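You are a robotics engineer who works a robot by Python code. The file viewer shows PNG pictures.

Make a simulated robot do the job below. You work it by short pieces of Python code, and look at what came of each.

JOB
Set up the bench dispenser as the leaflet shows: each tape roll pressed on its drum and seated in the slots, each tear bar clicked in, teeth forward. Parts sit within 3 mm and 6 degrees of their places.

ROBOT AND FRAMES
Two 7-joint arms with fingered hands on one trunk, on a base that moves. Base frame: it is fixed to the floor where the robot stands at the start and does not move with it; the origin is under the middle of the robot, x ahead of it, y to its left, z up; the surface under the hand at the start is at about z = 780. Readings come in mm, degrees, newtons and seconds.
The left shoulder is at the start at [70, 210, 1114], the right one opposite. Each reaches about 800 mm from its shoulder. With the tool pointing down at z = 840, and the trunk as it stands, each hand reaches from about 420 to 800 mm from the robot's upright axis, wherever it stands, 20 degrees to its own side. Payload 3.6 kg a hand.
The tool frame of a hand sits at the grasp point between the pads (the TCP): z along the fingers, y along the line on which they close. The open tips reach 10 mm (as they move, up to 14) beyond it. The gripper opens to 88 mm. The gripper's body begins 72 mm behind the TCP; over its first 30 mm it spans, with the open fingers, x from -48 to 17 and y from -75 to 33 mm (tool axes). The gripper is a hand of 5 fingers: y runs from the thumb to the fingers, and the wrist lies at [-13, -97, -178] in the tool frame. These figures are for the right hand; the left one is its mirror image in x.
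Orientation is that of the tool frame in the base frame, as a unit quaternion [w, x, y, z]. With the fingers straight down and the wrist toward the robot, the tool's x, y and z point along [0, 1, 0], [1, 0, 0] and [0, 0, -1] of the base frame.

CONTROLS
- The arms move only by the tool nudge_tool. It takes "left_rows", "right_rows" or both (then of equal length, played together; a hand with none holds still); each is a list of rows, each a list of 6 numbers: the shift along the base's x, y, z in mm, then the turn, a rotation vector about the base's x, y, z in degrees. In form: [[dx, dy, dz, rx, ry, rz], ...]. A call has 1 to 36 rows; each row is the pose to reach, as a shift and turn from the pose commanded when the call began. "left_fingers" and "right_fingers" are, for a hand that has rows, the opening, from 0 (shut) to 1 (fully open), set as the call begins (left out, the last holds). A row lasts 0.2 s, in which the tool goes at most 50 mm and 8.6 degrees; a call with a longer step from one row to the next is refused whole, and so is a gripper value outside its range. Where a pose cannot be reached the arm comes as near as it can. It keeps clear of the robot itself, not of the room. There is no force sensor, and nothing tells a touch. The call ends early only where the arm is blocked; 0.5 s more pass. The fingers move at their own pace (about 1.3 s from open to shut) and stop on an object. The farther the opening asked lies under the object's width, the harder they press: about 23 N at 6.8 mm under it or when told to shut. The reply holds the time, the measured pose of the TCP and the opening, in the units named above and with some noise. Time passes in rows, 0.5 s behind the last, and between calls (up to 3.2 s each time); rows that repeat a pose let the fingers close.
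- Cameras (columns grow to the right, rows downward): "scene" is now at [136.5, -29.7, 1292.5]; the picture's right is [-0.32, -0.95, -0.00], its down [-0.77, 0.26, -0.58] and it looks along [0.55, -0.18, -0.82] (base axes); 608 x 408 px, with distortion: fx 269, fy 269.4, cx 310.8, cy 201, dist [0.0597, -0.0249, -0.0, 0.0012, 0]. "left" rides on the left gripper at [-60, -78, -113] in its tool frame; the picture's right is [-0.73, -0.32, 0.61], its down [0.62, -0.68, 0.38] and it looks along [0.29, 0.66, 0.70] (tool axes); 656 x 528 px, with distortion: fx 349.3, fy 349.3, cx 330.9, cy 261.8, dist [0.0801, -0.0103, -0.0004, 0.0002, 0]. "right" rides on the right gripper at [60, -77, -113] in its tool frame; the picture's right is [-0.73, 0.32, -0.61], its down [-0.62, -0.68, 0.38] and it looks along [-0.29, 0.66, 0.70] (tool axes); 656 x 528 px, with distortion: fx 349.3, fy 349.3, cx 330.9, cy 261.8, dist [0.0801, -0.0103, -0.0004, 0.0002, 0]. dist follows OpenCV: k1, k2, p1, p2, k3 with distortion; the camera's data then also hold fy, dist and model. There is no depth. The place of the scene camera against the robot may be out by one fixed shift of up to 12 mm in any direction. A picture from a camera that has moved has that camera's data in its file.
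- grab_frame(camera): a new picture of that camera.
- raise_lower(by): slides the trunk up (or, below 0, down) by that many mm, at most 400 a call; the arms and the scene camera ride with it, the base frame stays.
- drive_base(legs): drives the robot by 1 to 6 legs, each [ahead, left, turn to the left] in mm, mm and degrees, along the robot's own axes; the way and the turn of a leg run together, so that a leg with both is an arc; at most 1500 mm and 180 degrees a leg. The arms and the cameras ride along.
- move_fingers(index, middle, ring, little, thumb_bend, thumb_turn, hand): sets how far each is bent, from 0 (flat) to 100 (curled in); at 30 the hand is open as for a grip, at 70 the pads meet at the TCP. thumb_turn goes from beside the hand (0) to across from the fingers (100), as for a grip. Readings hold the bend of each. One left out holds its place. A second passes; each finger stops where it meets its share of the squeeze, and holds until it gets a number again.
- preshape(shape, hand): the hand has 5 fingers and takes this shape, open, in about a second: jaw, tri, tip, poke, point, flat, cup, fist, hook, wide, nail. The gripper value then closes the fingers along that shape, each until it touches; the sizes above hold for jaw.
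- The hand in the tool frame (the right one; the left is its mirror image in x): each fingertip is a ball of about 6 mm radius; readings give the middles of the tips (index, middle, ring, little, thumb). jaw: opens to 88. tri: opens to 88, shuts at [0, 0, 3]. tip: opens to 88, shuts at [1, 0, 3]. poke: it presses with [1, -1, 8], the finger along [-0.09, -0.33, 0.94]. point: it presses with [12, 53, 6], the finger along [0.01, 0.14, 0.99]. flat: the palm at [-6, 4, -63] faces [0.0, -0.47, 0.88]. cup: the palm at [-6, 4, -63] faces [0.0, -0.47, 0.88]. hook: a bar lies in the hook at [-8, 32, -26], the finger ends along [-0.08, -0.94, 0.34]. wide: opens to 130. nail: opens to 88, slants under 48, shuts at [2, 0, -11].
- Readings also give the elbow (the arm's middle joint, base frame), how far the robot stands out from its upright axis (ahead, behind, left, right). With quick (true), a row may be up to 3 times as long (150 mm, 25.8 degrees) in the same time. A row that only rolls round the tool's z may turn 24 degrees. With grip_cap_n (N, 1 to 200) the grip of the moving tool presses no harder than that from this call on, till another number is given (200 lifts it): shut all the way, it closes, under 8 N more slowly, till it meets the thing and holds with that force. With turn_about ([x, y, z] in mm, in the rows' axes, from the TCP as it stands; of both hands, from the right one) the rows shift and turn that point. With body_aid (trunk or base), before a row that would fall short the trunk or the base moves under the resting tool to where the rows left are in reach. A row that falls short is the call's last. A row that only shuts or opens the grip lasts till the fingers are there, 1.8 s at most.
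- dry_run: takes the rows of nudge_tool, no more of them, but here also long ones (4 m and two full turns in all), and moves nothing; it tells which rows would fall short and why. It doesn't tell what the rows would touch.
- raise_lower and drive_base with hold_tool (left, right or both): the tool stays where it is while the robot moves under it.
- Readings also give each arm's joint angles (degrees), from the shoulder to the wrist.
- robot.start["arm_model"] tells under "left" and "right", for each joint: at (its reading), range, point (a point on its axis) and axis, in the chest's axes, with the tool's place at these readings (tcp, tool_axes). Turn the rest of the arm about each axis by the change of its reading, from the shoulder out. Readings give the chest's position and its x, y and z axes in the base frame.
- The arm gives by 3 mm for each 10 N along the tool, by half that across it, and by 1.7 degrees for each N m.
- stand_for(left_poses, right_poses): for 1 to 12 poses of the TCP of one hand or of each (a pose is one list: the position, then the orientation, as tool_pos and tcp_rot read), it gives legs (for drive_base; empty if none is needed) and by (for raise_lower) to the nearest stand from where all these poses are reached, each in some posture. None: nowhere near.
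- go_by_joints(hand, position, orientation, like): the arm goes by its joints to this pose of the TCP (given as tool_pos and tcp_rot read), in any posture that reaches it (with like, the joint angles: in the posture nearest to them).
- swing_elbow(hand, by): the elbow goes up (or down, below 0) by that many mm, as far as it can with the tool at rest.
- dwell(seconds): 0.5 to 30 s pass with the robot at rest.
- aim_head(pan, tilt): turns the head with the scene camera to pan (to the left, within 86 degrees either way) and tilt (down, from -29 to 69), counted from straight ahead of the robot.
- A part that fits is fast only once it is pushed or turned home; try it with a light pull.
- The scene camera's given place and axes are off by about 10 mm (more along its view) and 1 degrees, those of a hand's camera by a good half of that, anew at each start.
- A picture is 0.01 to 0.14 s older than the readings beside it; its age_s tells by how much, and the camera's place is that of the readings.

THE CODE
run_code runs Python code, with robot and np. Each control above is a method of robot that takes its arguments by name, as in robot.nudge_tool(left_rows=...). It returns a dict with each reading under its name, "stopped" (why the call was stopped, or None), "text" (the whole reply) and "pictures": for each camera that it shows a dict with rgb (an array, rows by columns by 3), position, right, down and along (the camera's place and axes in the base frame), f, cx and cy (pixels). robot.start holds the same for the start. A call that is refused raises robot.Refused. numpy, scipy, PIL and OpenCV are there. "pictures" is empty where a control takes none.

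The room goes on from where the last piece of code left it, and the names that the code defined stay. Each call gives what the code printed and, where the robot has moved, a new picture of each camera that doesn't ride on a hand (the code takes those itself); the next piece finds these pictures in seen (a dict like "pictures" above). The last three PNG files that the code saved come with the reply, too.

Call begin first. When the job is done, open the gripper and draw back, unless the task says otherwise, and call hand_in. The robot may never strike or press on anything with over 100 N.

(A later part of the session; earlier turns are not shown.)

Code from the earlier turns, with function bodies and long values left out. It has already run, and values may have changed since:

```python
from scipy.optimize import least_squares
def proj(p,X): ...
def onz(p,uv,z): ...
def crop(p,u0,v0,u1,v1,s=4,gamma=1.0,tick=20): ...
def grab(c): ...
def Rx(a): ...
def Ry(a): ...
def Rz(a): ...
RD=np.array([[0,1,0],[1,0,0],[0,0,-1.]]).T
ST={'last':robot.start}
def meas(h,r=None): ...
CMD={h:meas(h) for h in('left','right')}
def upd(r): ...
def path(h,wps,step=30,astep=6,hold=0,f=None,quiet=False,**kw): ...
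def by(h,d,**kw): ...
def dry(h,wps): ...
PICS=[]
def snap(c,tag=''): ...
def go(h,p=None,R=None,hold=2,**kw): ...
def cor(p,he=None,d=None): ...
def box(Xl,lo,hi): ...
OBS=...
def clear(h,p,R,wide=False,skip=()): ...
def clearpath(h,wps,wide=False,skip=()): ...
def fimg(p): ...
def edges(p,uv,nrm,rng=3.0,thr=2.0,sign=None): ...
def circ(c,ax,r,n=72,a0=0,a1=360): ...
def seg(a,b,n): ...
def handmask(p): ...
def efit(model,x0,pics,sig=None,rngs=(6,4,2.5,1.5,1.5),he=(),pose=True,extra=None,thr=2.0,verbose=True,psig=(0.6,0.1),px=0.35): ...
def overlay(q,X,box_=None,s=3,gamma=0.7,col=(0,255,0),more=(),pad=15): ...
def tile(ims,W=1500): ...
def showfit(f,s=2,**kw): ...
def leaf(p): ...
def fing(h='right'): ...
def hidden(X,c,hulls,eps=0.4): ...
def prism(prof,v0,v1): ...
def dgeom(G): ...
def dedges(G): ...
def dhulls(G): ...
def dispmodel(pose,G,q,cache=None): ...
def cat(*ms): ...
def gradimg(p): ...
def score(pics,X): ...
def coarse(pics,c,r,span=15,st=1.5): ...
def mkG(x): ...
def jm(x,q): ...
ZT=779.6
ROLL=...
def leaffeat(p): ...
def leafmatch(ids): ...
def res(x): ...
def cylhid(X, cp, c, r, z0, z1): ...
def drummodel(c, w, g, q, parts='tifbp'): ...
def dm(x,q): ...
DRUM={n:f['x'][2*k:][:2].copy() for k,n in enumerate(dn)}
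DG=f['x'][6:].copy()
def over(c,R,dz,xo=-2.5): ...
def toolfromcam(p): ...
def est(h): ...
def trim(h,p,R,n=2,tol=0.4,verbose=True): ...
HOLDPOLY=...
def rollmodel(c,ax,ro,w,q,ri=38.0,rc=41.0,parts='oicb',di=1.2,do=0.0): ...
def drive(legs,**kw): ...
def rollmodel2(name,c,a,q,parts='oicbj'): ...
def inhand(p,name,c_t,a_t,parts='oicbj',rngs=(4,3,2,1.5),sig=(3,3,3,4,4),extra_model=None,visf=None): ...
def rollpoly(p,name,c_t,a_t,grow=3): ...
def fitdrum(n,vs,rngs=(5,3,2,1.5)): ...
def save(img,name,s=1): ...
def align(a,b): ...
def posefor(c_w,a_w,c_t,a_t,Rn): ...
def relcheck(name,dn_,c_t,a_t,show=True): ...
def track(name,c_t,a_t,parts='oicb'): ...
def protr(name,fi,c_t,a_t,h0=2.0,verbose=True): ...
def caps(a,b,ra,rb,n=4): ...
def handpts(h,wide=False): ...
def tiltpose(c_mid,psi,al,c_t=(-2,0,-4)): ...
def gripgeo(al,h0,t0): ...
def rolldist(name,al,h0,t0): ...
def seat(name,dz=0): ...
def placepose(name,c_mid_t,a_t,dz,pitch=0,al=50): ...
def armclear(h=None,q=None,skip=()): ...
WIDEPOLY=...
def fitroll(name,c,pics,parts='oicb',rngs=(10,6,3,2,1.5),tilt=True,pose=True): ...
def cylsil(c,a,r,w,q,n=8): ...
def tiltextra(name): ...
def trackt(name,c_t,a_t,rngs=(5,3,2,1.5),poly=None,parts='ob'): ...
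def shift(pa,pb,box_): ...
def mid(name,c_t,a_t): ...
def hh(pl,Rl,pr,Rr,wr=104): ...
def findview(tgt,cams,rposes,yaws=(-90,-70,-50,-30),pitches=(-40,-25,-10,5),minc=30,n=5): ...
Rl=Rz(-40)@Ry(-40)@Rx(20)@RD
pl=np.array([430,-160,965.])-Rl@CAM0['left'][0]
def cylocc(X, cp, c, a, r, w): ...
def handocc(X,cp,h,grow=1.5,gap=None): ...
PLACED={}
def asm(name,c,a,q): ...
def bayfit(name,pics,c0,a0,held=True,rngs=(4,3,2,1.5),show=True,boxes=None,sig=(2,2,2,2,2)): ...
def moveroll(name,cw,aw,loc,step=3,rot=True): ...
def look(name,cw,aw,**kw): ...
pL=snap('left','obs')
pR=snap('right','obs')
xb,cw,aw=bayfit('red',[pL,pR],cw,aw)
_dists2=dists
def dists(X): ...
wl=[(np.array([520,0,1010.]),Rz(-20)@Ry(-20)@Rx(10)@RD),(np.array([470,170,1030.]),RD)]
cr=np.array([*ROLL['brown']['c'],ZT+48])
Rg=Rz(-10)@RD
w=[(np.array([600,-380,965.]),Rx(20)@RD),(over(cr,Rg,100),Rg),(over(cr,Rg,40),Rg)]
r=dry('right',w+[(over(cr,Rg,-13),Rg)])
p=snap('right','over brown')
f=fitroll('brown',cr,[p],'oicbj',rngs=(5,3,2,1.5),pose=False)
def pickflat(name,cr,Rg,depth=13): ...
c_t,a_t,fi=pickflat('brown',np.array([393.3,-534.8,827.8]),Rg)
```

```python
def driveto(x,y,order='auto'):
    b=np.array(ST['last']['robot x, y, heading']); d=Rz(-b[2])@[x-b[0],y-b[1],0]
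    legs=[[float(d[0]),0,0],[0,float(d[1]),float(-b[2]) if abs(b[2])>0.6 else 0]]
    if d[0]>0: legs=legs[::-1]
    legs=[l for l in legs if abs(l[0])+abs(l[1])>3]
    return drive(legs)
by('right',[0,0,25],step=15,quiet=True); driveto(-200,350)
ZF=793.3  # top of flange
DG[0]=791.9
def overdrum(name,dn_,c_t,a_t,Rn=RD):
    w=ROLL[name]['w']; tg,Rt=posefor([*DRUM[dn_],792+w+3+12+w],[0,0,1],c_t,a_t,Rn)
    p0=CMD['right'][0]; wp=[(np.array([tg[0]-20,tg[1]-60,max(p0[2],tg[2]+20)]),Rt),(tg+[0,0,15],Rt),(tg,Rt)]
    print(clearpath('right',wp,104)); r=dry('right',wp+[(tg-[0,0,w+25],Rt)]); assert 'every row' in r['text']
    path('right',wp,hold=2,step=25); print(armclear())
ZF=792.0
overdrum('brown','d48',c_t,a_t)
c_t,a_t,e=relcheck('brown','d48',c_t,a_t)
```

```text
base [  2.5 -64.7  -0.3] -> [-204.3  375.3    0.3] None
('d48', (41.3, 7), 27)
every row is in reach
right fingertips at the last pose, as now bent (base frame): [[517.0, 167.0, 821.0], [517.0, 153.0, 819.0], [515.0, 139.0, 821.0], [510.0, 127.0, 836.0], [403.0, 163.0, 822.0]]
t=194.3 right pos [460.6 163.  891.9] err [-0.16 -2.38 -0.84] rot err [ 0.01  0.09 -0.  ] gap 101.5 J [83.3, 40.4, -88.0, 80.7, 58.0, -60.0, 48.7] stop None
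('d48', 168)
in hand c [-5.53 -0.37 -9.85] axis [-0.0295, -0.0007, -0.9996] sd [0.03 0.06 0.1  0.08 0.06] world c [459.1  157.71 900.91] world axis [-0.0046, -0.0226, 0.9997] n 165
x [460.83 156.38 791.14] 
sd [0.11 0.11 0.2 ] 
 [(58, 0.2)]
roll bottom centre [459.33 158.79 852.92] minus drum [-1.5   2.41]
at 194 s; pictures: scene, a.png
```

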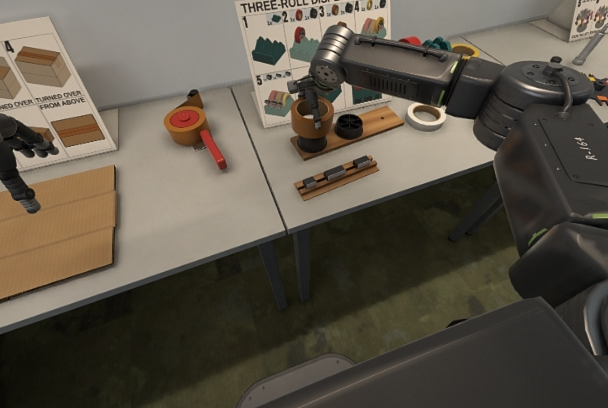

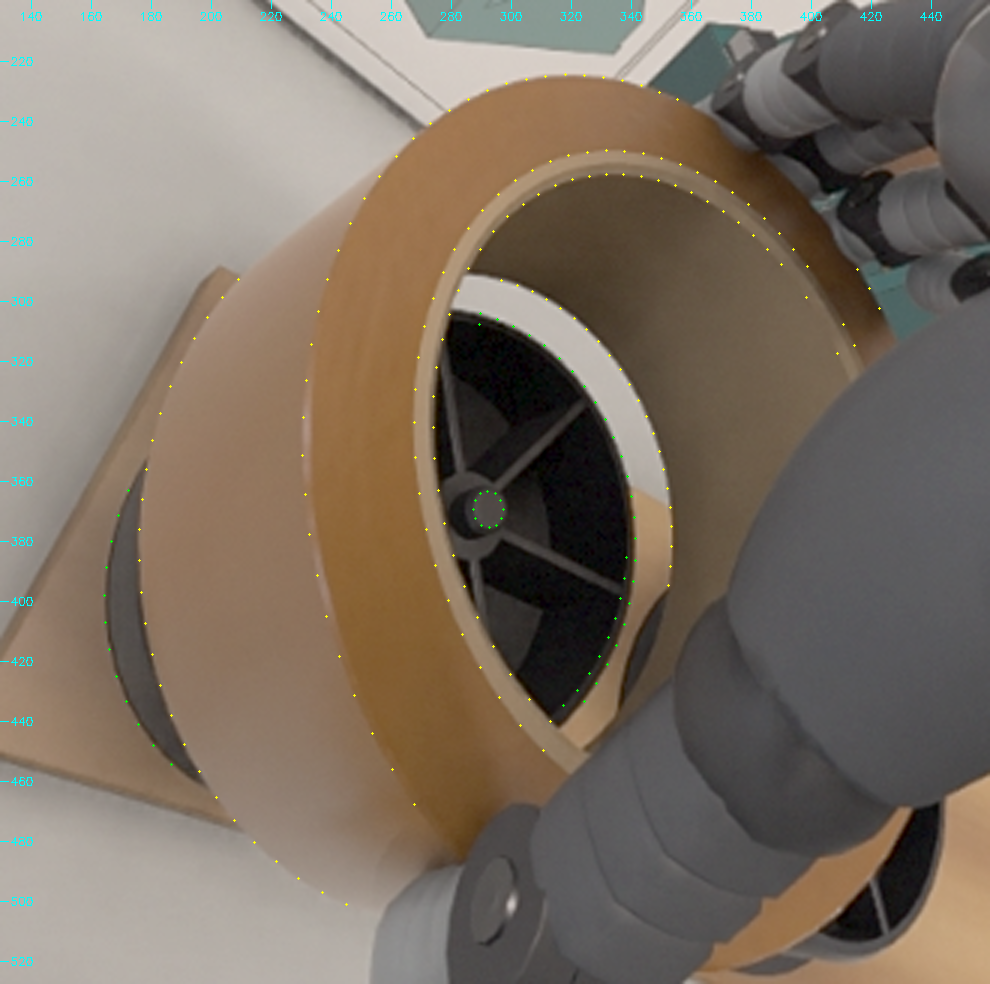

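```python
def centre(name,dn_,c_t,a_t,e,dz=0):
    tp,tR=toolfromcam(PICS[-1]); w=ROLL[name]['w']; a=tR@a_t; b=tp+tR@c_t-a*w; Q=align(a,[0,0,1]); p,R=CMD['right']
    DRUM[dn_]=b[:2]-e
    go('right',b+Q@(p-b)+[-e[0],-e[1],dz],Q@R,step=2,astep=1,hold=2,quiet=True)
    return relcheck(name,dn_,c_t,a_t)
c_t,a_t,e=centre('brown','d48',c_t,a_t,e,-3)
if np.linalg.norm(e)>0.7: c_t,a_t,e=centre('brown','d48',c_t,a_t,e,0)
```

```text
in hand c [-5.53 -0.22 -9.76] axis [-0.0326, -0.0026, -0.9995] sd [0.04 0.06 0.1  0.08 0.07] world c [461.25 157.23 897.97] world axis [0.0016, -0.011, 0.9999] n 163
x [460.29 157.17 791.78] 
sd [0.09 0.1  0.17] 
 [(64, 0.14)]
roll bottom centre [461.17 157.76 849.98] minus drum [0.88 0.58]
in hand c [-5.66 -0.35 -9.83] axis [-0.0312, -0.0023, -0.9995] sd [0.04 0.06 0.1  0.07 0.07] world c [461.05 156.78 898.61] world axis [-0.0035, 0.0012, 1.0] n 167
x [461.46 157.01 791.74] 
sd [0.09 0.1  0.17] 
 [(64, 0.16)]
roll bottom centre [461.22 156.72 850.61] minus drum [-0.24 -0.29]
at 196 s; pictures: scene, a.png
```

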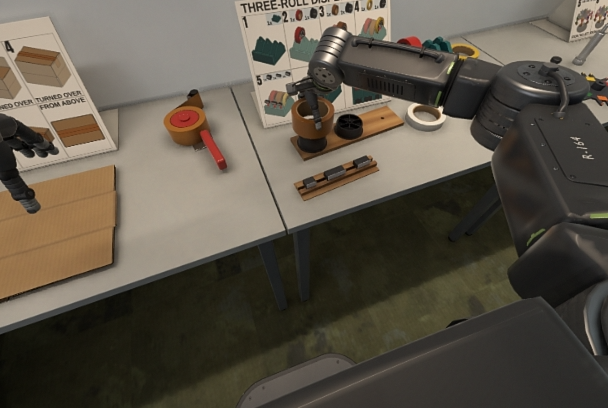

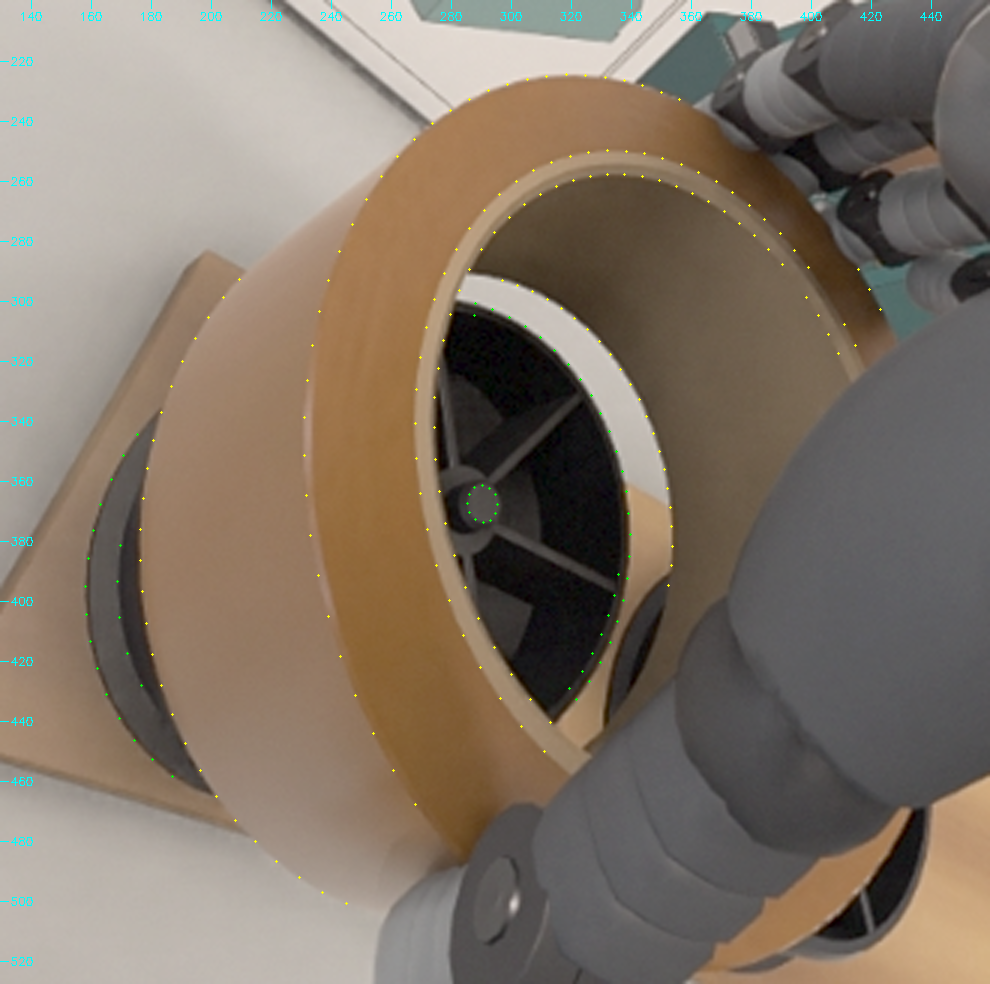

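```python
def pressdown(name,c_t,a_t,steps,press=(-3,-3,-2)):
    c2,a2=c_t,a_t
    for dz in steps:
        by('right',[0,0,dz],step=3,quiet=True); c2,a2,fi=track(name,c2,a2)
        if np.linalg.norm(c2-c_t)>1.8: print('slip'); return c2,a2,fi
    f=protr(name,fi,c2,a2,h0=0.5)
    for dz in press:
        by('right',[0,0,dz],step=1,quiet=True); c2,a2,fi=track(name,c2,a2); f=protr(name,fi,c2,a2,h0=0.5); print('   reading-cmd',meas('right')[0]-CMD['right'][0])
        if np.linalg.norm(c2-c_t)>4: break
    save(showfit(f,s=4,gamma=0.5,pad=30)[0],'a.png')
    return c2,a2,fi
c2,a2,fi=pressdown('brown',c_t,a_t,(-16,-20,-15,-6)); fing()
```

```text
in hand c [-5.66 -0.33 -9.75] axis [-0.038, -0.002, -0.9993] sd [0.04 0.06 0.11 0.1  0.08] world c [462.42 155.79 883.2 ] world axis [-0.0041, -0.0071, 1.0] n 143
   tool-cmd [ 1.27 -2.58 -0.23]
in hand c [-5.78 -0.72 -9.5 ] axis [-0.02, 0.0055, -0.9998] sd [0.04 0.06 0.11 0.1  0.08] world c [460.67 155.91 864.58] world axis [0.0054, 0.0108, 0.9999] n 145
   tool-cmd [-0.09 -2.33  1.4 ]
in hand c [-5.27 -0.71 -9.37] axis [-0.029, 0.0039, -0.9996] sd [0.03 0.06 0.1  0.09 0.07] world c [460.42 156.73 846.8 ] world axis [0.0029, 0.003, 1.0] n 146
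   tool-cmd [-0.34 -2.03 -1.25]
in hand c [-5.51 -0.75 -9.52] axis [-0.0334, 0.0029, -0.9994] sd [0.04 0.07 0.12 0.1  0.08] world c [461.08 156.25 842.7 ] world axis [-0.0006, -0.0006, 1.0] n 146
   tool-cmd [ 0.38 -2.28  0.49]
   rim stands out [ 1.77  0.16 -0.55] 79
in hand c [-5.58 -0.51 -9.99] axis [-0.034, 0.0031, -0.9994] sd [0.04 0.06 0.11 0.1  0.08] world c [462.61 156.83 840.9 ] world axis [-0.0003, -0.0022, 1.0] n 147
   tool-cmd [ 1.65 -1.63  1.23]
   rim stands out [ 1.7   0.2  -0.26] 80
   reading-cmd [ 0.69 -2.12  2.69]
in hand c [ -5.62  -0.25 -10.23] axis [-0.0336, 0.0028, -0.9994] sd [0.04 0.06 0.11 0.1  0.08] world c [462.66 156.81 840.91] world axis [-0.0002, -0.0016, 1.0] n 144
   tool-cmd [ 1.44 -1.62  4.  ]
   rim stands out [ 1.7   0.2  -0.27] 77
   reading-cmd [ 0.39 -2.92  5.99]
in hand c [ -5.66  -0.37 -10.57] axis [-0.0334, 0.0041, -0.9994] sd [0.04 0.06 0.11 0.1  0.08] world c [460.91 156.25 842.23] world axis [0.0003, -0.0012, 1.0] n 145
   tool-cmd [-0.18 -2.15  6.97]
   rim stands out [ 1.65  0.24 -0.28] 78
   reading-cmd [ 0.59 -2.92  7.59]
wide gap 100.7 bend [27.0, 26.0, 28.0, 28.0, 7.0, 97.0] tips [[5.0, 56.8, -2.5], [-9.1, 55.8, 1.1], [-22.8, 52.4, -1.0], [-36.0, 48.5, -17.2], [0.9, -57.7, -1.9]]
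at 206 s; pictures: scene, a.png
```

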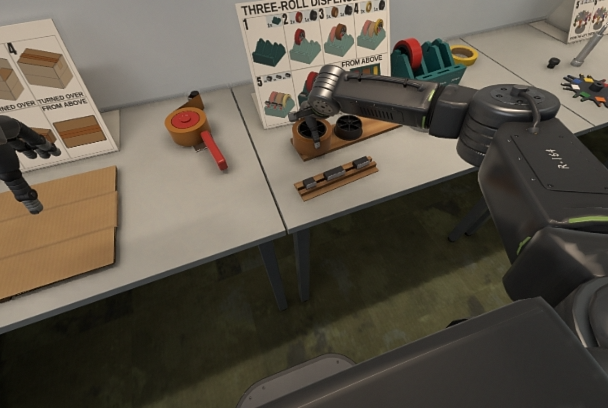

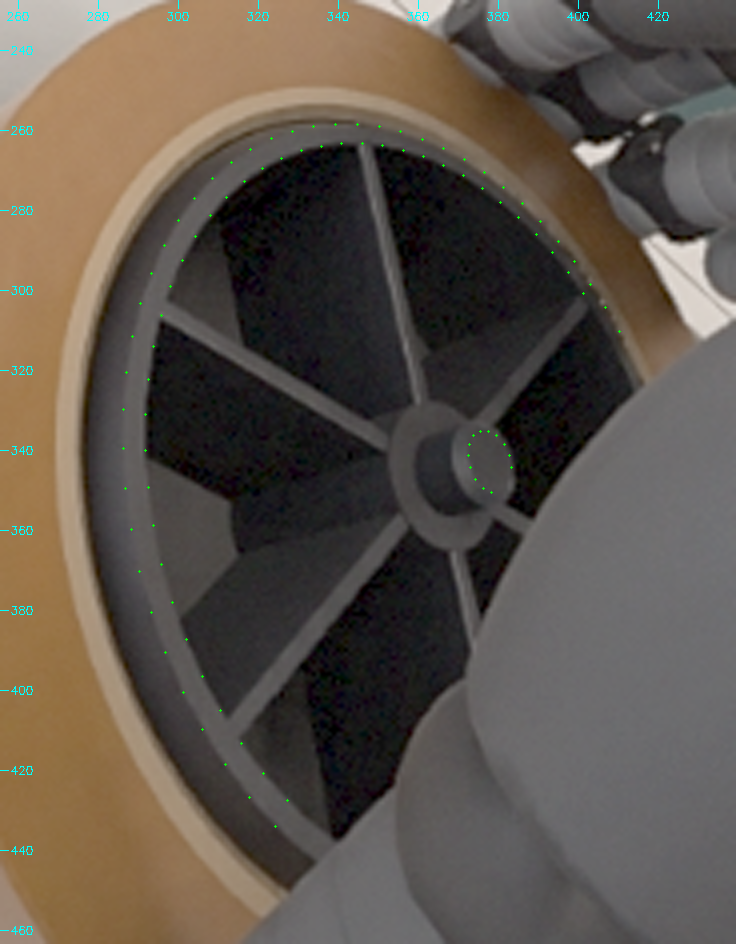

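```python
def pulltest(name,c2,a2,up):
    by('right',[0,0,up],step=3,quiet=True); c2,a2,fi=track(name,c2,a2)
    by('right',[0,0,5],step=1.5,quiet=True); c2,a2,fi=track(name,c2,a2); f=protr(name,fi,c2,a2,h0=0.5)
    save(showfit(f,s=4,gamma=0.5,pad=30)[0],'a.png')
    by('right',[0,0,-5.5],step=1.5,quiet=True); c2,a2,fi=track(name,c2,a2)
    return f['x'][0],c2,a2
h_,c2,a2=pulltest('brown',c2,a2,8)
assert h_>1.2
go('right',f=0.97,hold=5,quiet=True); fing()
by('right',[0,0,55],step=12)
p=snap('right','brown on drum'); p['poly']=WIDEPOLY; f=fitroll('brown',[461,156.5,841.5],[p],'ocb',rngs=(5,3,2,1.5),pose=False)
DRUM['d48']=f['x'][:2].copy(); DRUM['d24']=DRUM['d24']+[1,-3.3]
OBS['d48']=(tuple(DRUM['d48']),53,842); OBS['d24']=(tuple(DRUM['d24']),42,826)
for al in(45,50,55):
  for h0 in(8,11,14):
    for t0 in(0,-3):
        d,h=rolldist('brown',al,h0,t0); c,a,t=gripgeo(al,h0,t0)
        print(al,h0,t0,'index',d[:5].round(1),'mid',d[7:11].round(1),'ring',d[14:16].round(1),'thumb',d[28:35].round(1),[clear('right',*placepose('brown',c+4*(-t),a,dz,5,al),106)[0] for dz in(0,)])
```

```text
in hand c [-5.29 -0.52 -9.56] axis [-0.0349, -0.0005, -0.9994] sd [0.04 0.06 0.11 0.1  0.08] world c [462.44 157.19 842.22] world axis [0.0018, -0.0029, 1.0] n 146
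   tool-cmd [ 1.45 -1.54 -0.01]
in hand c [-5.35 -0.51 -9.26] axis [-0.0309, 0.0011, -0.9995] sd [0.04 0.06 0.11 0.1  0.08] world c [462.59 155.95 847.33] world axis [-0.0002, 0.0014, 1.0] n 147
   tool-cmd [ 1.62 -2.72  0.39]
   rim stands out [ 1.73  0.15 -0.27] 80
in hand c [-5.37 -0.65 -9.3 ] axis [-0.0341, 0.0023, -0.9994] sd [0.04 0.06 0.11 0.1  0.08] world c [462.44 156.26 842.28] world axis [-0.0002, -0.0014, 1.0] n 146
   tool-cmd [ 1.64 -2.4   0.81]
wide gap 127.6 bend [15.0, 16.0, 13.0, 3.0, 0.0, 100.0] tips [[4.7, 68.1, -11.0], [-8.3, 69.0, -10.1], [-23.3, 69.8, -12.8], [-37.3, 63.5, -29.1], [0.5, -70.0, -12.1]]
t=213.8 right pos [463.4 161.  886.4] err [ 1.89 -2.72 -0.61] rot err [ 0.31 -0.09 -0.16] gap 127.6 J [83.7, 39.4, -89.6, 79.2, 57.5, -59.7, 48.6] stop None
x [463.14 157.35 841.36  -0.14  -0.18] 
sd [0.04 0.05 0.11 0.1  0.11] 
 [(160, 0.1)]
45 8 0 index [-0.3 -0.8 -2.2 -1.8  1.3] mid [-0.2 -2.4 -1.9  4.2] ring [1.2 4.3] thumb [-0.5 -1.4 -1.6 -5.7 -1.5  3.3  1.3] [('disp', (-4.6, 26))]
45 8 -3 index [-0.5 -1.4 -3.2 -3.1  0.6] mid [ 0.2 -2.5 -2.   4.2] ring [1.9 4.4] thumb [-0.5 -1.7 -2.3 -6.2 -1.5  3.3  1.3] [('disp', (-6.1, 26))]
45 11 0 index [-0.3 -0.8 -2.2 -0.2  4.1] mid [-0.2 -2.2  1.   7.2] ring [2.3 7. ] thumb [-0.5 -1.4 -1.6 -3.1  1.5  6.3  4.3] [('disp', (-4.6, 26))]
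45 11 -3 index [-0.5 -1.4 -3.2 -1.3  3.5] mid [ 0.2 -2.3  0.8  7.2] ring [2.9 7.1] thumb [-0.5 -1.7 -2.3 -3.3  1.5  6.3  4.3] [('disp', (-6.1, 26))]
45 14 0 index [-0.3 -0.8 -1.8  2.   6.9] mid [-0.2 -0.7  3.9 10.2] ring [4.1 9.9] thumb [-0.5 -1.4 -1.1 -0.2  4.5  9.3  7.3] [('disp', (-4.6, 26))]
45 14 -3 index [-0.5 -1.4 -2.8  1.2  6.5] mid [ 0.2 -0.7  3.8 10.2] ring [ 4.6 10. ] thumb [-0.5 -1.7 -1.6 -0.3  4.5  9.3  7.3] [('disp', (-6.1, 26))]
50 8 0 index [-0.3 -0.7 -1.8 -1.4 -0.6] mid [-0.2 -2.3 -2.6  2.6] ring [1.2 4.5] thumb [-0.5 -1.3 -1.4 -5.9 -3.9  0.3 -1.7] [('disp', (0.9, 26))]
50 8 -3 index [-0.5 -1.4 -2.9 -3.  -1.9] mid [ 0.1 -2.5 -2.9  2.5] ring [1.8 4.6] thumb [-0.5 -1.7 -2.1 -7.1 -3.9  0.3 -1.7] [('disp', (-2.1, 26))]
50 11 0 index [-0.3 -0.7 -1.8 -0.9  1.7] mid [-0.2 -2.2  0.1  5.6] ring [2.6 7.2] thumb [-0.5 -1.3 -1.4 -4.4 -0.9  3.3  1.3] [('disp', (0.9, 26))]
50 11 -3 index [-0.5 -1.4 -2.9 -2.4  0.7] mid [ 0.1 -2.4 -0.1  5.5] ring [3.1 7.3] thumb [-0.5 -1.7 -2.1 -5.  -0.9  3.3  1.3] [('disp', (-2.1, 26))]
50 14 0 index [-0.3 -0.7 -1.8  0.6  4.3] mid [-0.2 -0.8  3.   8.5] ring [ 4.7 10.1] thumb [-0.5 -1.3 -1.2 -1.8  2.1  6.3  4.3] [('disp', (0.9, 26))]
50 14 -3 index [-0.5 -1.4 -2.9 -0.6  3.5] mid [ 0.1 -1.   2.8  8.4] ring [ 5.1 10.2] thumb [-0.5 -1.7 -1.9 -2.1  2.1  6.3  4.3] [('disp', (-2.1, 26))]
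55 8 0 index [-0.3 -0.6 -1.5 -0.8 -1.4] mid [-0.3 -2.2 -3.3  1. ] ring [1.3 4.5] thumb [-0.5 -1.3 -1.1 -5.4 -6.4 -2.8 -4.8] [('disp', (5.4, 25))]
55 8 -3 index [-0.5 -1.3 -2.6 -2.3 -3.4] mid [ 0.  -2.5 -3.7  0.6] ring [1.8 4.6] thumb [-0.5 -1.6 -1.9 -6.6 -6.5 -2.8 -4.8] [('disp', (3.9, 26))]
55 11 0 index [-0.3 -0.6 -1.5 -0.8 -0.1] mid [-0.3 -2.2 -0.8  3.8] ring [3.  7.3] thumb [-0.5 -1.3 -1.1 -5.2 -3.5  0.2 -1.8] [('disp', (3.9, 29))]
55 11 -3 index [-0.5 -1.3 -2.6 -2.3 -1.7] mid [ 0.  -2.4 -1.1  3.6] ring [3.4 7.3] thumb [-0.5 -1.6 -1.9 -6.2 -3.5  0.2 -1.8] [('disp', (3.9, 26))]
55 14 0 index [-0.3 -0.6 -1.5 -0.2  1.9] mid [-0.3 -1.   1.9  6.8] ring [ 5.3 10.2] thumb [-0.5 -1.3 -1.1 -3.3 -0.5  3.2  1.2] [('disp', (3.7, 29))]
55 14 -3 index [-0.5 -1.3 -2.6 -1.7  0.7] mid [ 0.  -1.2  1.7  6.6] ring [ 5.6 10.2] thumb [-0.5 -1.6 -1.9 -3.8 -0.5  3.2  1.2] [('disp', (1.1, 29))]
at 214 s; pictures: scene, a.png
```

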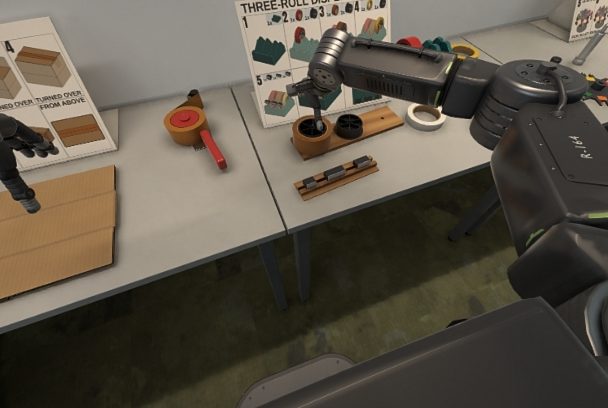

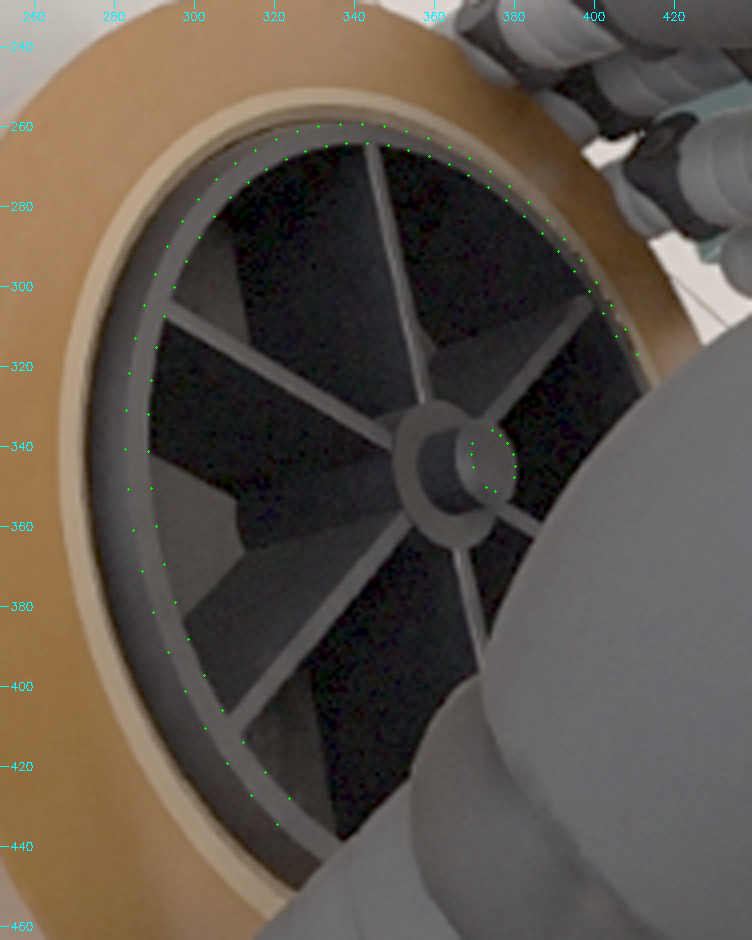

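```python
print(onz(cor(snap('scene')),[(187,128),(222,165)],800))
OBS['gun']=((620,430),80,860); OBS['gunh']=((480,375),60,830)
cm=np.array([462,156.8,842.3-24]); AL=52
cg,ag,tg_=gripgeo(AL,11,2)
for psi in(15,30,45):
    pg,Rg=tiltpose(cm,psi,AL,cg); print(psi,clear('right',pg,Rg,True,skip=('d48',)),clear('right',pg,Rg,True)[0])
pg,Rg=tiltpose(cm,40,AL,cg)
w=[(CMD['right'][0]+[0,0,25],CMD['right'][1]),(pg+[-10,0,80],Rz(40)@Rx(-10)@RD),(pg+[0,0,70],Rg),(pg+[0,0,40],Rg)]
print(clearpath('right',w,True)); r=dry('right',w+[(pg,Rg)]); assert 'every row' in r['text']
path('right',w,f=1.0,hold=2); print(armclear())
p=snap('right','tilt over'); p['poly']=WIDEPOLY; f=fitroll('brown',cm+[0,0,24],[p],'ocb',pose=False)
save(showfit(f,s=2.5,pad=50)[0],'a.png')
```

```text
[[606.48 477.12 800.  ]
 [439.61 406.07 800.  ]]
15 [('rack', (22.4, 53)), ('board', (36.9, 0))] ('d48', (1.1, 34))
30 [('rack', (17.6, 53)), ('board', (33.7, 0))] ('d48', (1.2, 34))
45 [('rack', (17.6, 53)), ('board', (31.6, 0))] ('d48', (1.3, 34))
('d48', (26.4, 0), 25)
every row is in reach
right fingertips at the last pose, as now bent (base frame): [[506.0, 208.0, 829.0], [513.0, 201.0, 840.0], [518.0, 197.0, 853.0], [510.0, 195.0, 874.0], [402.0, 117.0, 834.0]]
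t=217.6 right pos [462.1 155.3 866.3] err [ 0.77 -2.3  -0.98] rot err [-0.17 -0.09 -0.24] gap 129.4 J [78.6, 40.8, -97.9, 93.3, 15.7, -57.9, 24.6] stop None
('rack', 112)
x [461.04 156.13 843.61   0.33  -0.3 ] 
sd [0.08 0.07 0.05 0.05 0.07] 
 [(183, 0.43)]
at 218 s; pictures: scene, a.png
```

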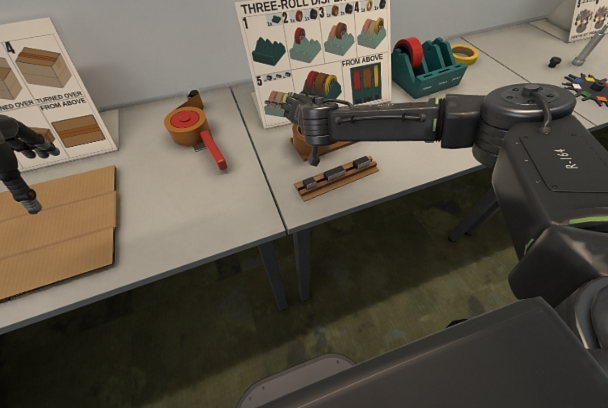

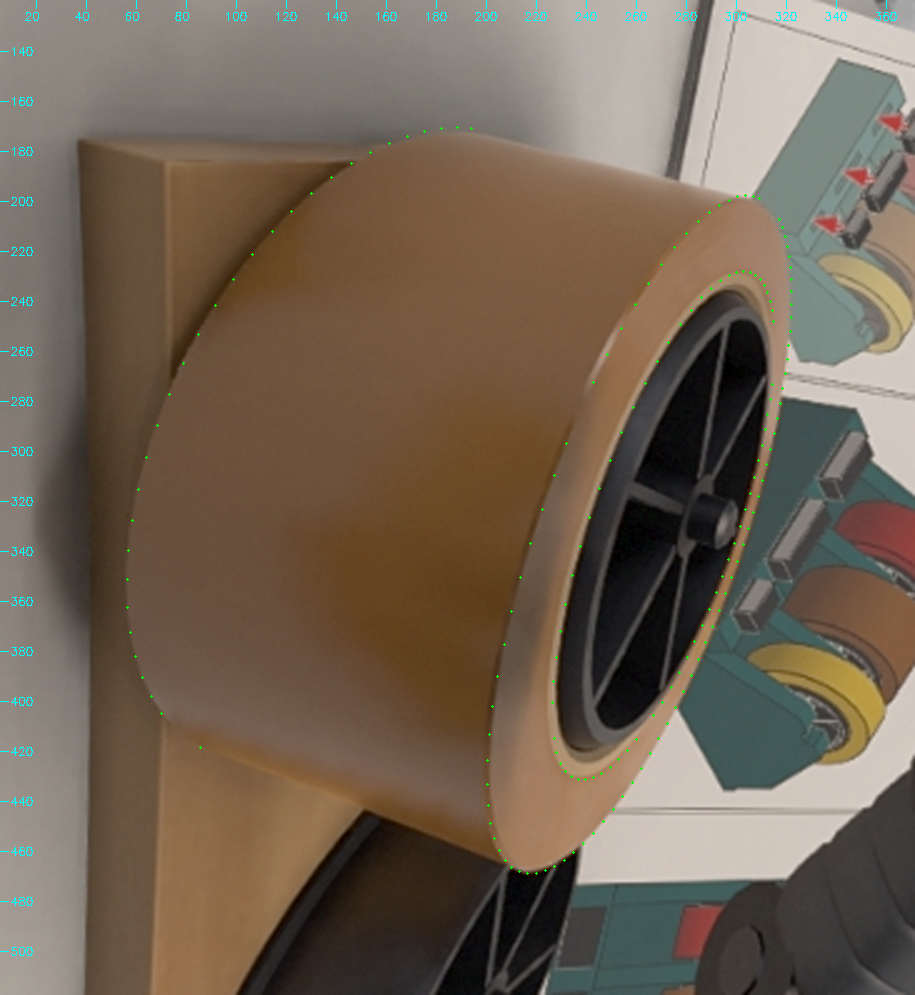

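```python
def tiltgrip(name,p,f,cg,ag,squeeze=14):
    w=ROLL[name]['w']; tp,tR=toolfromcam(p); d=(f['x'][:3]-[0,0,w/2+0.7])-(tp+tR@cg); print('move',d)
    by('right',d,step=8)
    c_t,a_t,fi=trackt(name,cg+w/2*ag,ag,poly=WIDEPOLY); print('wanted',cg+w/2*ag,ag); D=2*ROLL[name]['ro']
    go('right',f=min(1,(D+10)/130),hold=3,quiet=True); fing()
    go('right',f=(D-squeeze)/130,hold=5); fing()
    c_t,a_t,fi2=trackt(name,c_t,a_t,rngs=(8,5,3,2,1.5)); gripinfo(c_t,a_t)
    return c_t,a_t,fi,fi2
def gripinfo(c_t,a_t):
    t=np.cross(a_t,[0,1,0]); t/=np.linalg.norm(t); t*=np.sign(-t[2]); tips=np.array(ST['last']['right_fingertips'])-c_t
    print('   tips under face',-(tips@a_t),'off diameter',tips@t)
c_t,a_t,fi,fi2=tiltgrip('brown',p,f,cg,ag)
by('right',[0,0,4],step=1,quiet=True); c_t,a_t,fi3=trackt('brown',c_t,a_t); gripinfo(c_t,a_t)
save(tile(showfit(fi,s=2,pad=50)+showfit(fi2,s=2,pad=50)+showfit(fi3,s=2,pad=50),1900),'a.png')
```

```text
move [ -0.67   1.96 -39.76]
t=219.6 right pos [460.7 158.3 830.7] err [ 0.04 -1.26  3.18] rot err [-0.25  0.12 -0.17] gap 129.4 J [74.1, 38.6, -98.0, 89.3, 11.2, -55.9, 27.3] stop None
in hand c [-11.46  -0.27  -5.59] axis [-0.8082, 0.0013, -0.5889] sd [0.11 0.13 0.36 0.27 0.22] world c [462.28 155.71 841.92] world axis [0.0258, -0.0215, 0.9994] n 48
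wanted [-12.48   0.    -8.43] [-0.79  0.   -0.62]
wide gap 118.4 bend [23.0, 22.0, 23.0, 16.0, 0.0, 100.0] tips [[5.5, 61.1, -4.9], [-8.6, 61.3, -4.6], [-23.0, 59.0, -5.0], [-37.1, 55.7, -21.7], [-2.3, -63.2, -6.4]]
t=223.2 right pos [460.7 158.7 830.2] err [ 0.04 -0.86  2.68] rot err [-0.2  -0.02 -0.1 ] gap 118.4 J [74.0, 38.7, -98.0, 89.4, 10.9, -56.0, 27.6] stop None
wide gap 118.4 bend [23.0, 22.0, 23.0, 16.0, 0.0, 100.0] tips [[5.5, 61.1, -4.9], [-8.6, 61.3, -4.6], [-23.0, 59.0, -5.0], [-37.1, 55.7, -21.7], [-2.3, -63.2, -6.4]]
in hand c [-13.2    1.04  -6.89] axis [-0.7861, 0.0055, -0.618] sd [0.11 0.28 0.59 0.43 0.25] world c [463.26 156.93 844.64] world axis [0.0011, 0.0071, 1.0] n 47
   tips under face [ 15.6    4.7   -6.85 -28.24   9.22] off diameter [ 9.99  1.04 -7.54 -3.13  6.35]
in hand c [-13.82   1.56  -2.94] axis [-0.8028, 0.0123, -0.5962] sd [0.18 0.24 0.66 0.53 0.34] world c [465.36 153.3  844.25] world axis [0.025, -0.0094, 0.9996] n 27
   tips under face [ 14.46   3.77  -7.12 -25.74  12.74] off diameter [11.33  1.4  -6.63 -2.8   7.64]
at 225 s; pictures: scene, a.png
```

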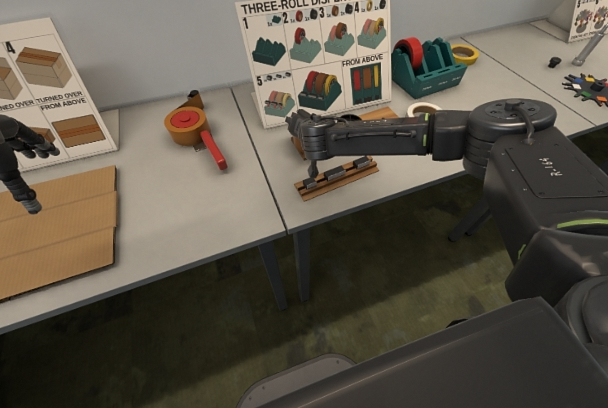

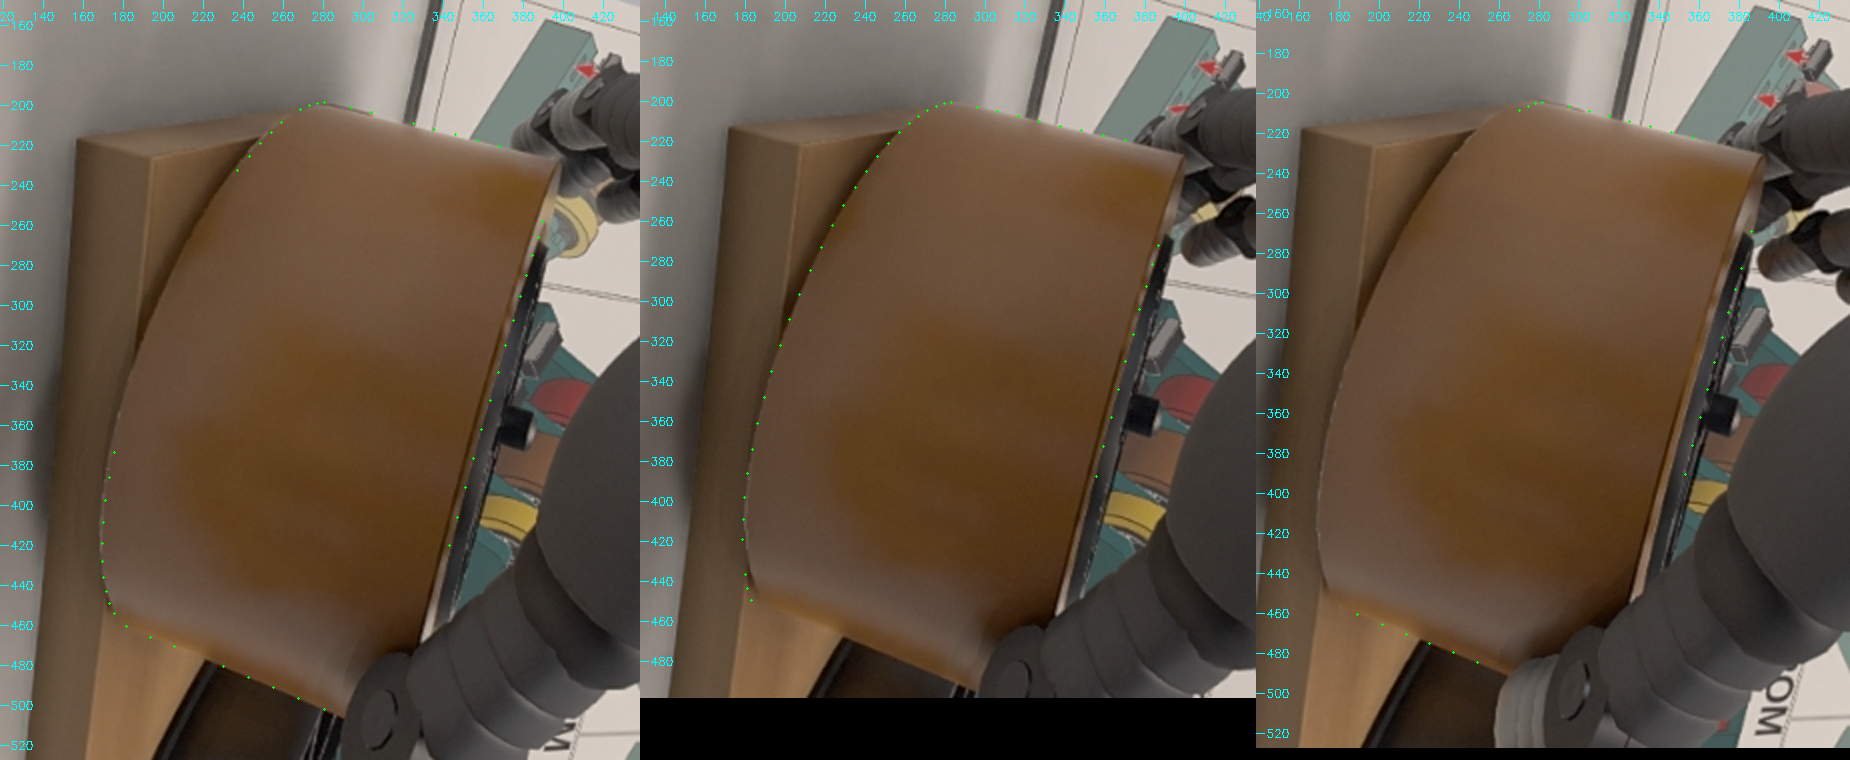

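```python
fing(); upd(robot.dwell(seconds=1.5)); fing(); p=snap('right'); p['poly']=HOLDPOLY
print(shift(PICS[-2],p,(345,335,385,390)))
save(tile([crop(p,150,170,470,528,3,0.6),crop(grab('scene'),270,90,370,180,8,0.7)],1900),'a.png')
```

```text
wide gap 102.9 bend [25.0, 25.0, 28.0, 31.0, 8.0, 98.0] tips [[5.1, 58.2, -3.0], [-9.4, 58.3, -1.4], [-23.0, 51.5, -1.5], [-35.7, 48.1, -15.7], [0.4, -54.9, -1.9]]
wide gap 99.8 bend [26.0, 25.0, 29.0, 29.0, 19.0, 98.0] tips [[4.8, 56.5, -2.2], [-9.8, 57.5, -1.4], [-23.0, 52.1, -0.1], [-35.9, 48.6, -17.0], [-0.6, -54.7, -1.3]]
[-0.91  0.01]
at 227 s; pictures: scene, a.png
```

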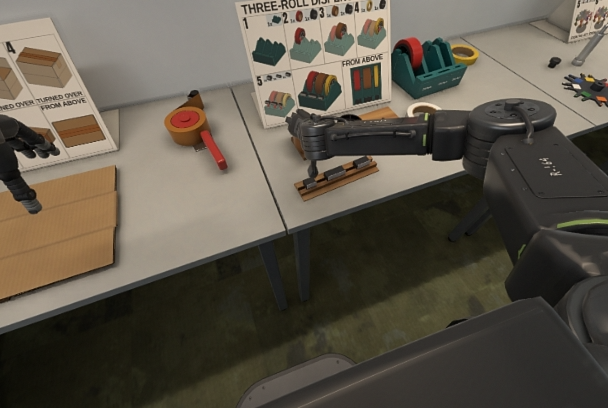

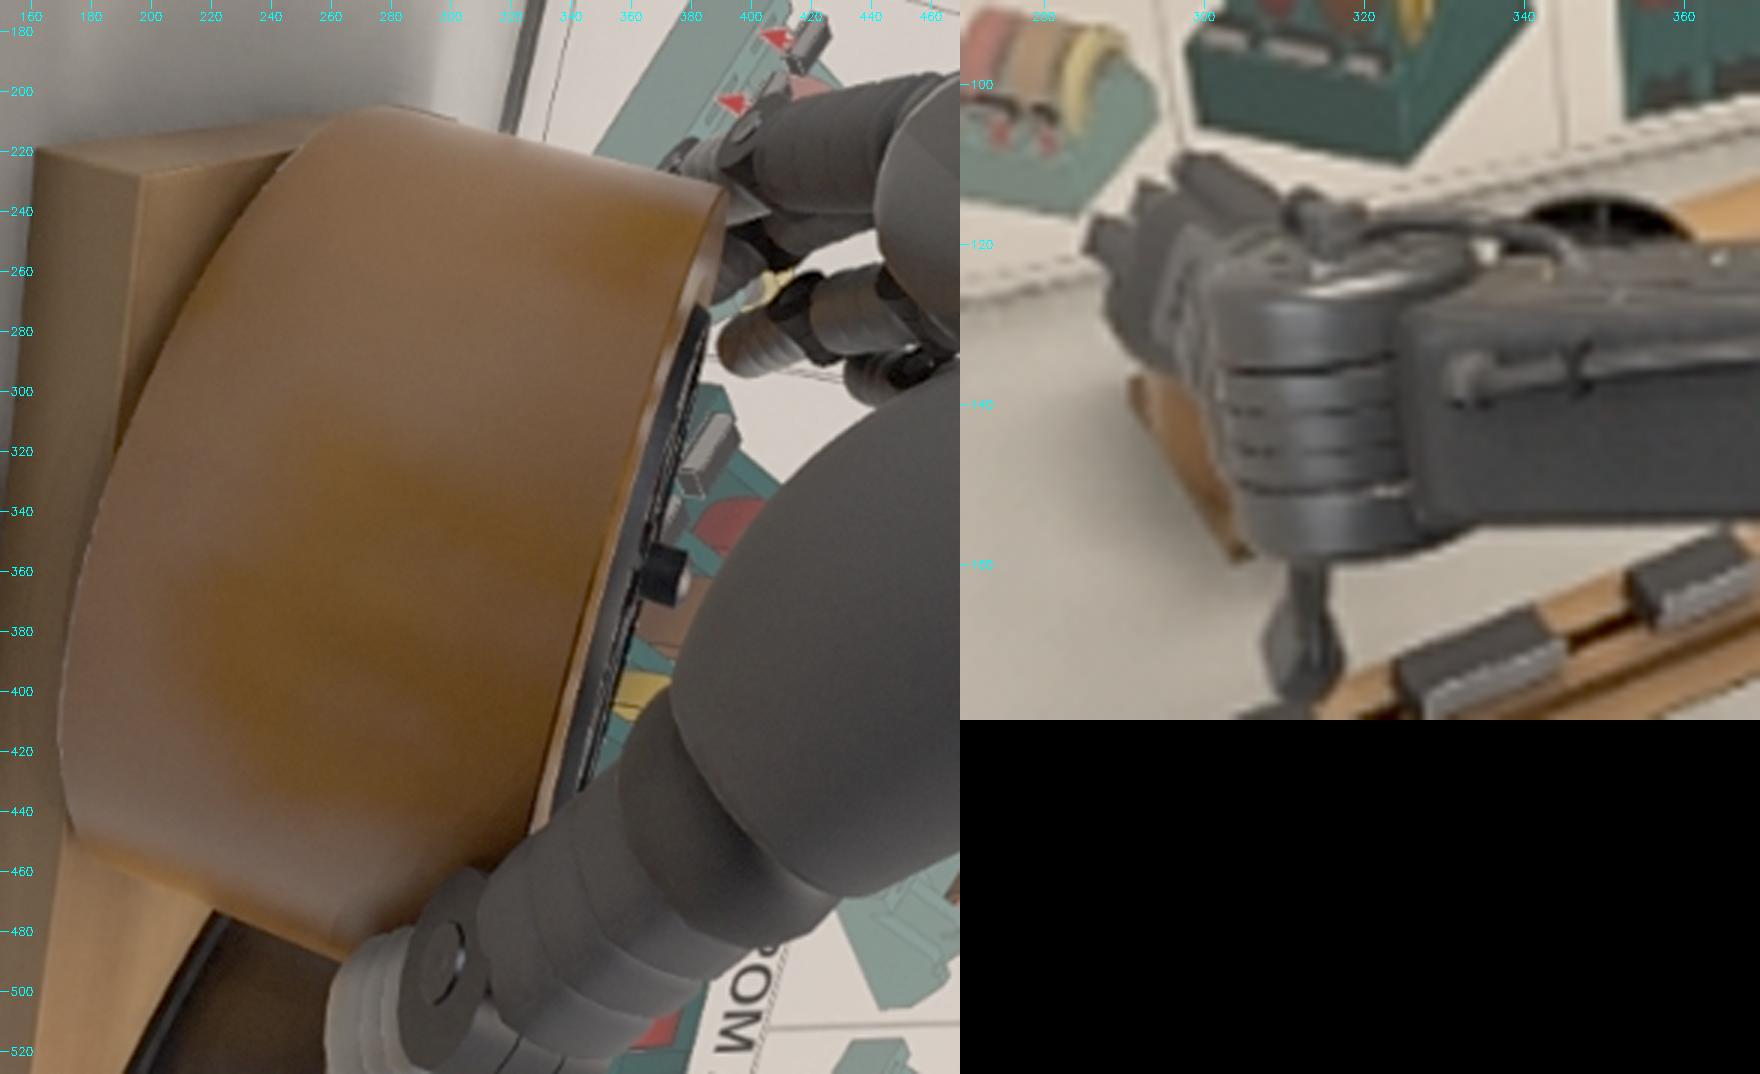

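```python
from scipy.spatial import cKDTree
def manualfit(p,name,c_t,a_t,bot,top,sil,pin):
    q=cor(p); tp,tR=toolfromcam(p); r_=ROLL[name]; a0=a_t; e1=np.cross(a0,[0,1,0]); e1/=np.linalg.norm(e1); e2=np.cross(a0,e1)
    def ca(x): a=a0+np.radians(x[3])*e1+np.radians(x[4])*e2; return x[:3],a/np.linalg.norm(a)
    def dcurve(uv,pts):
        pts=np.array(pts,float); i=cKDTree(uv).query(pts)[1]; i=np.clip(i,1,len(uv)-2); t=uv[i+1]-uv[i-1]; t/=np.linalg.norm(t,axis=1)[:,None]; return np.cross(t,pts-uv[i])
    def res(x):
        c,a=ca(x); c=tp+tR@c; a=tR@a; r=[]
        for h,pts in((r_['w']-0.65,bot),(0.65,top)):
            X,T_,N=circ(c-a*h,a,r_['ro'],360); X=X[((q['position']-X)*N).sum(1)>-8]; r.append(dcurve(proj(q,X),pts))
        r.append(dcurve(proj(q,cylsil(c,a,r_['ro'],r_['w'],q,60)[0]),sil)); r.append(2*(proj(q,c+a*7.73)[0]-pin)); return np.concatenate(r)
    s=least_squares(res,[*c_t,0,0]); print(s.fun); return ca(s.x)
c_t,a_t=manualfit(p,'brown',cg+24*ag,ag,[(271,207),(245,223),(210,268),(187,320),(173,375),(169,412)],[(389,235),(374,281),(356,345),(340,410),(329,446)],[(305,210),(340,220),(380,229),(200,460),(240,480)],(377.5,363))
print(c_t,a_t); gripinfo(c_t,a_t)
by('right',[0,0,7],step=1.5,quiet=True); c_t,a_t,fi=trackt('brown',c_t,a_t,rngs=(3,2,1.5)); gripinfo(c_t,a_t); fing(); pa=PICS[-1]; print(shift(p,pa,(345,335,385,390)))
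upd(robot.dwell(seconds=3)); c_t,a_t,fi=trackt('brown',c_t,a_t,rngs=(3,2,1.5)); gripinfo(c_t,a_t); fing(); print(shift(pa,PICS[-1],(345,335,385,390)))
save(showfit(fi,s=2.5,pad=50,gamma=0.6)[0],'a.png')
```

```text
[-3.19  0.07  3.7   3.36  1.36  0.38  0.75  0.09 -1.13 -3.29 -1.89 -1.12 -2.04 -0.83  4.3   0.75 -0.24 -0.5 ]
[-11.62   1.33  -1.28] [-0.81  0.   -0.59]
   tips under face [ 12.44   1.14  -8.71 -29.09   9.13] off diameter [10.45  1.17 -7.69 -1.69  6.53]
in hand c [-9.9   2.96  1.57] axis [-0.8354, 0.0154, -0.5494] sd [0.13 0.21 0.52 0.4  0.23] world c [466.64 152.5  842.85] world axis [0.0628, -0.0527, 0.9966] n 44
   tips under face [  9.73  -1.3  -12.62 -32.63   9.71] off diameter [12.31  2.67 -5.8   1.23  8.05]
wide gap 99.8 bend [25.0, 24.0, 29.0, 29.0, 38.0, 96.0] tips [[5.7, 57.6, -2.9], [-8.8, 59.2, -0.9], [-23.0, 52.1, -0.1], [-35.9, 48.6, -17.0], [1.9, -54.3, -0.3]]
[-3.5  -3.08]
in hand c [-10.5    1.53  -0.31] axis [-0.8199, -0.0021, -0.5724] sd [0.13 0.18 0.57 0.41 0.27] world c [464.91 152.5  844.41] world axis [0.0319, -0.0435, 0.9985] n 59
   tips under face [ 12.35   0.45 -10.02 -30.28   7.82] off diameter [10.6   1.8  -7.32 -0.85  6.63]
wide gap 98.6 bend [25.0, 25.0, 29.0, 29.0, 38.0, 97.0] tips [[5.6, 57.1, -2.0], [-9.2, 57.2, -1.6], [-23.0, 52.1, -0.1], [-35.9, 48.6, -17.0], [-0.2, -53.7, -1.2]]
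[1.01 2.15]
at 231 s; pictures: scene, a.png
```

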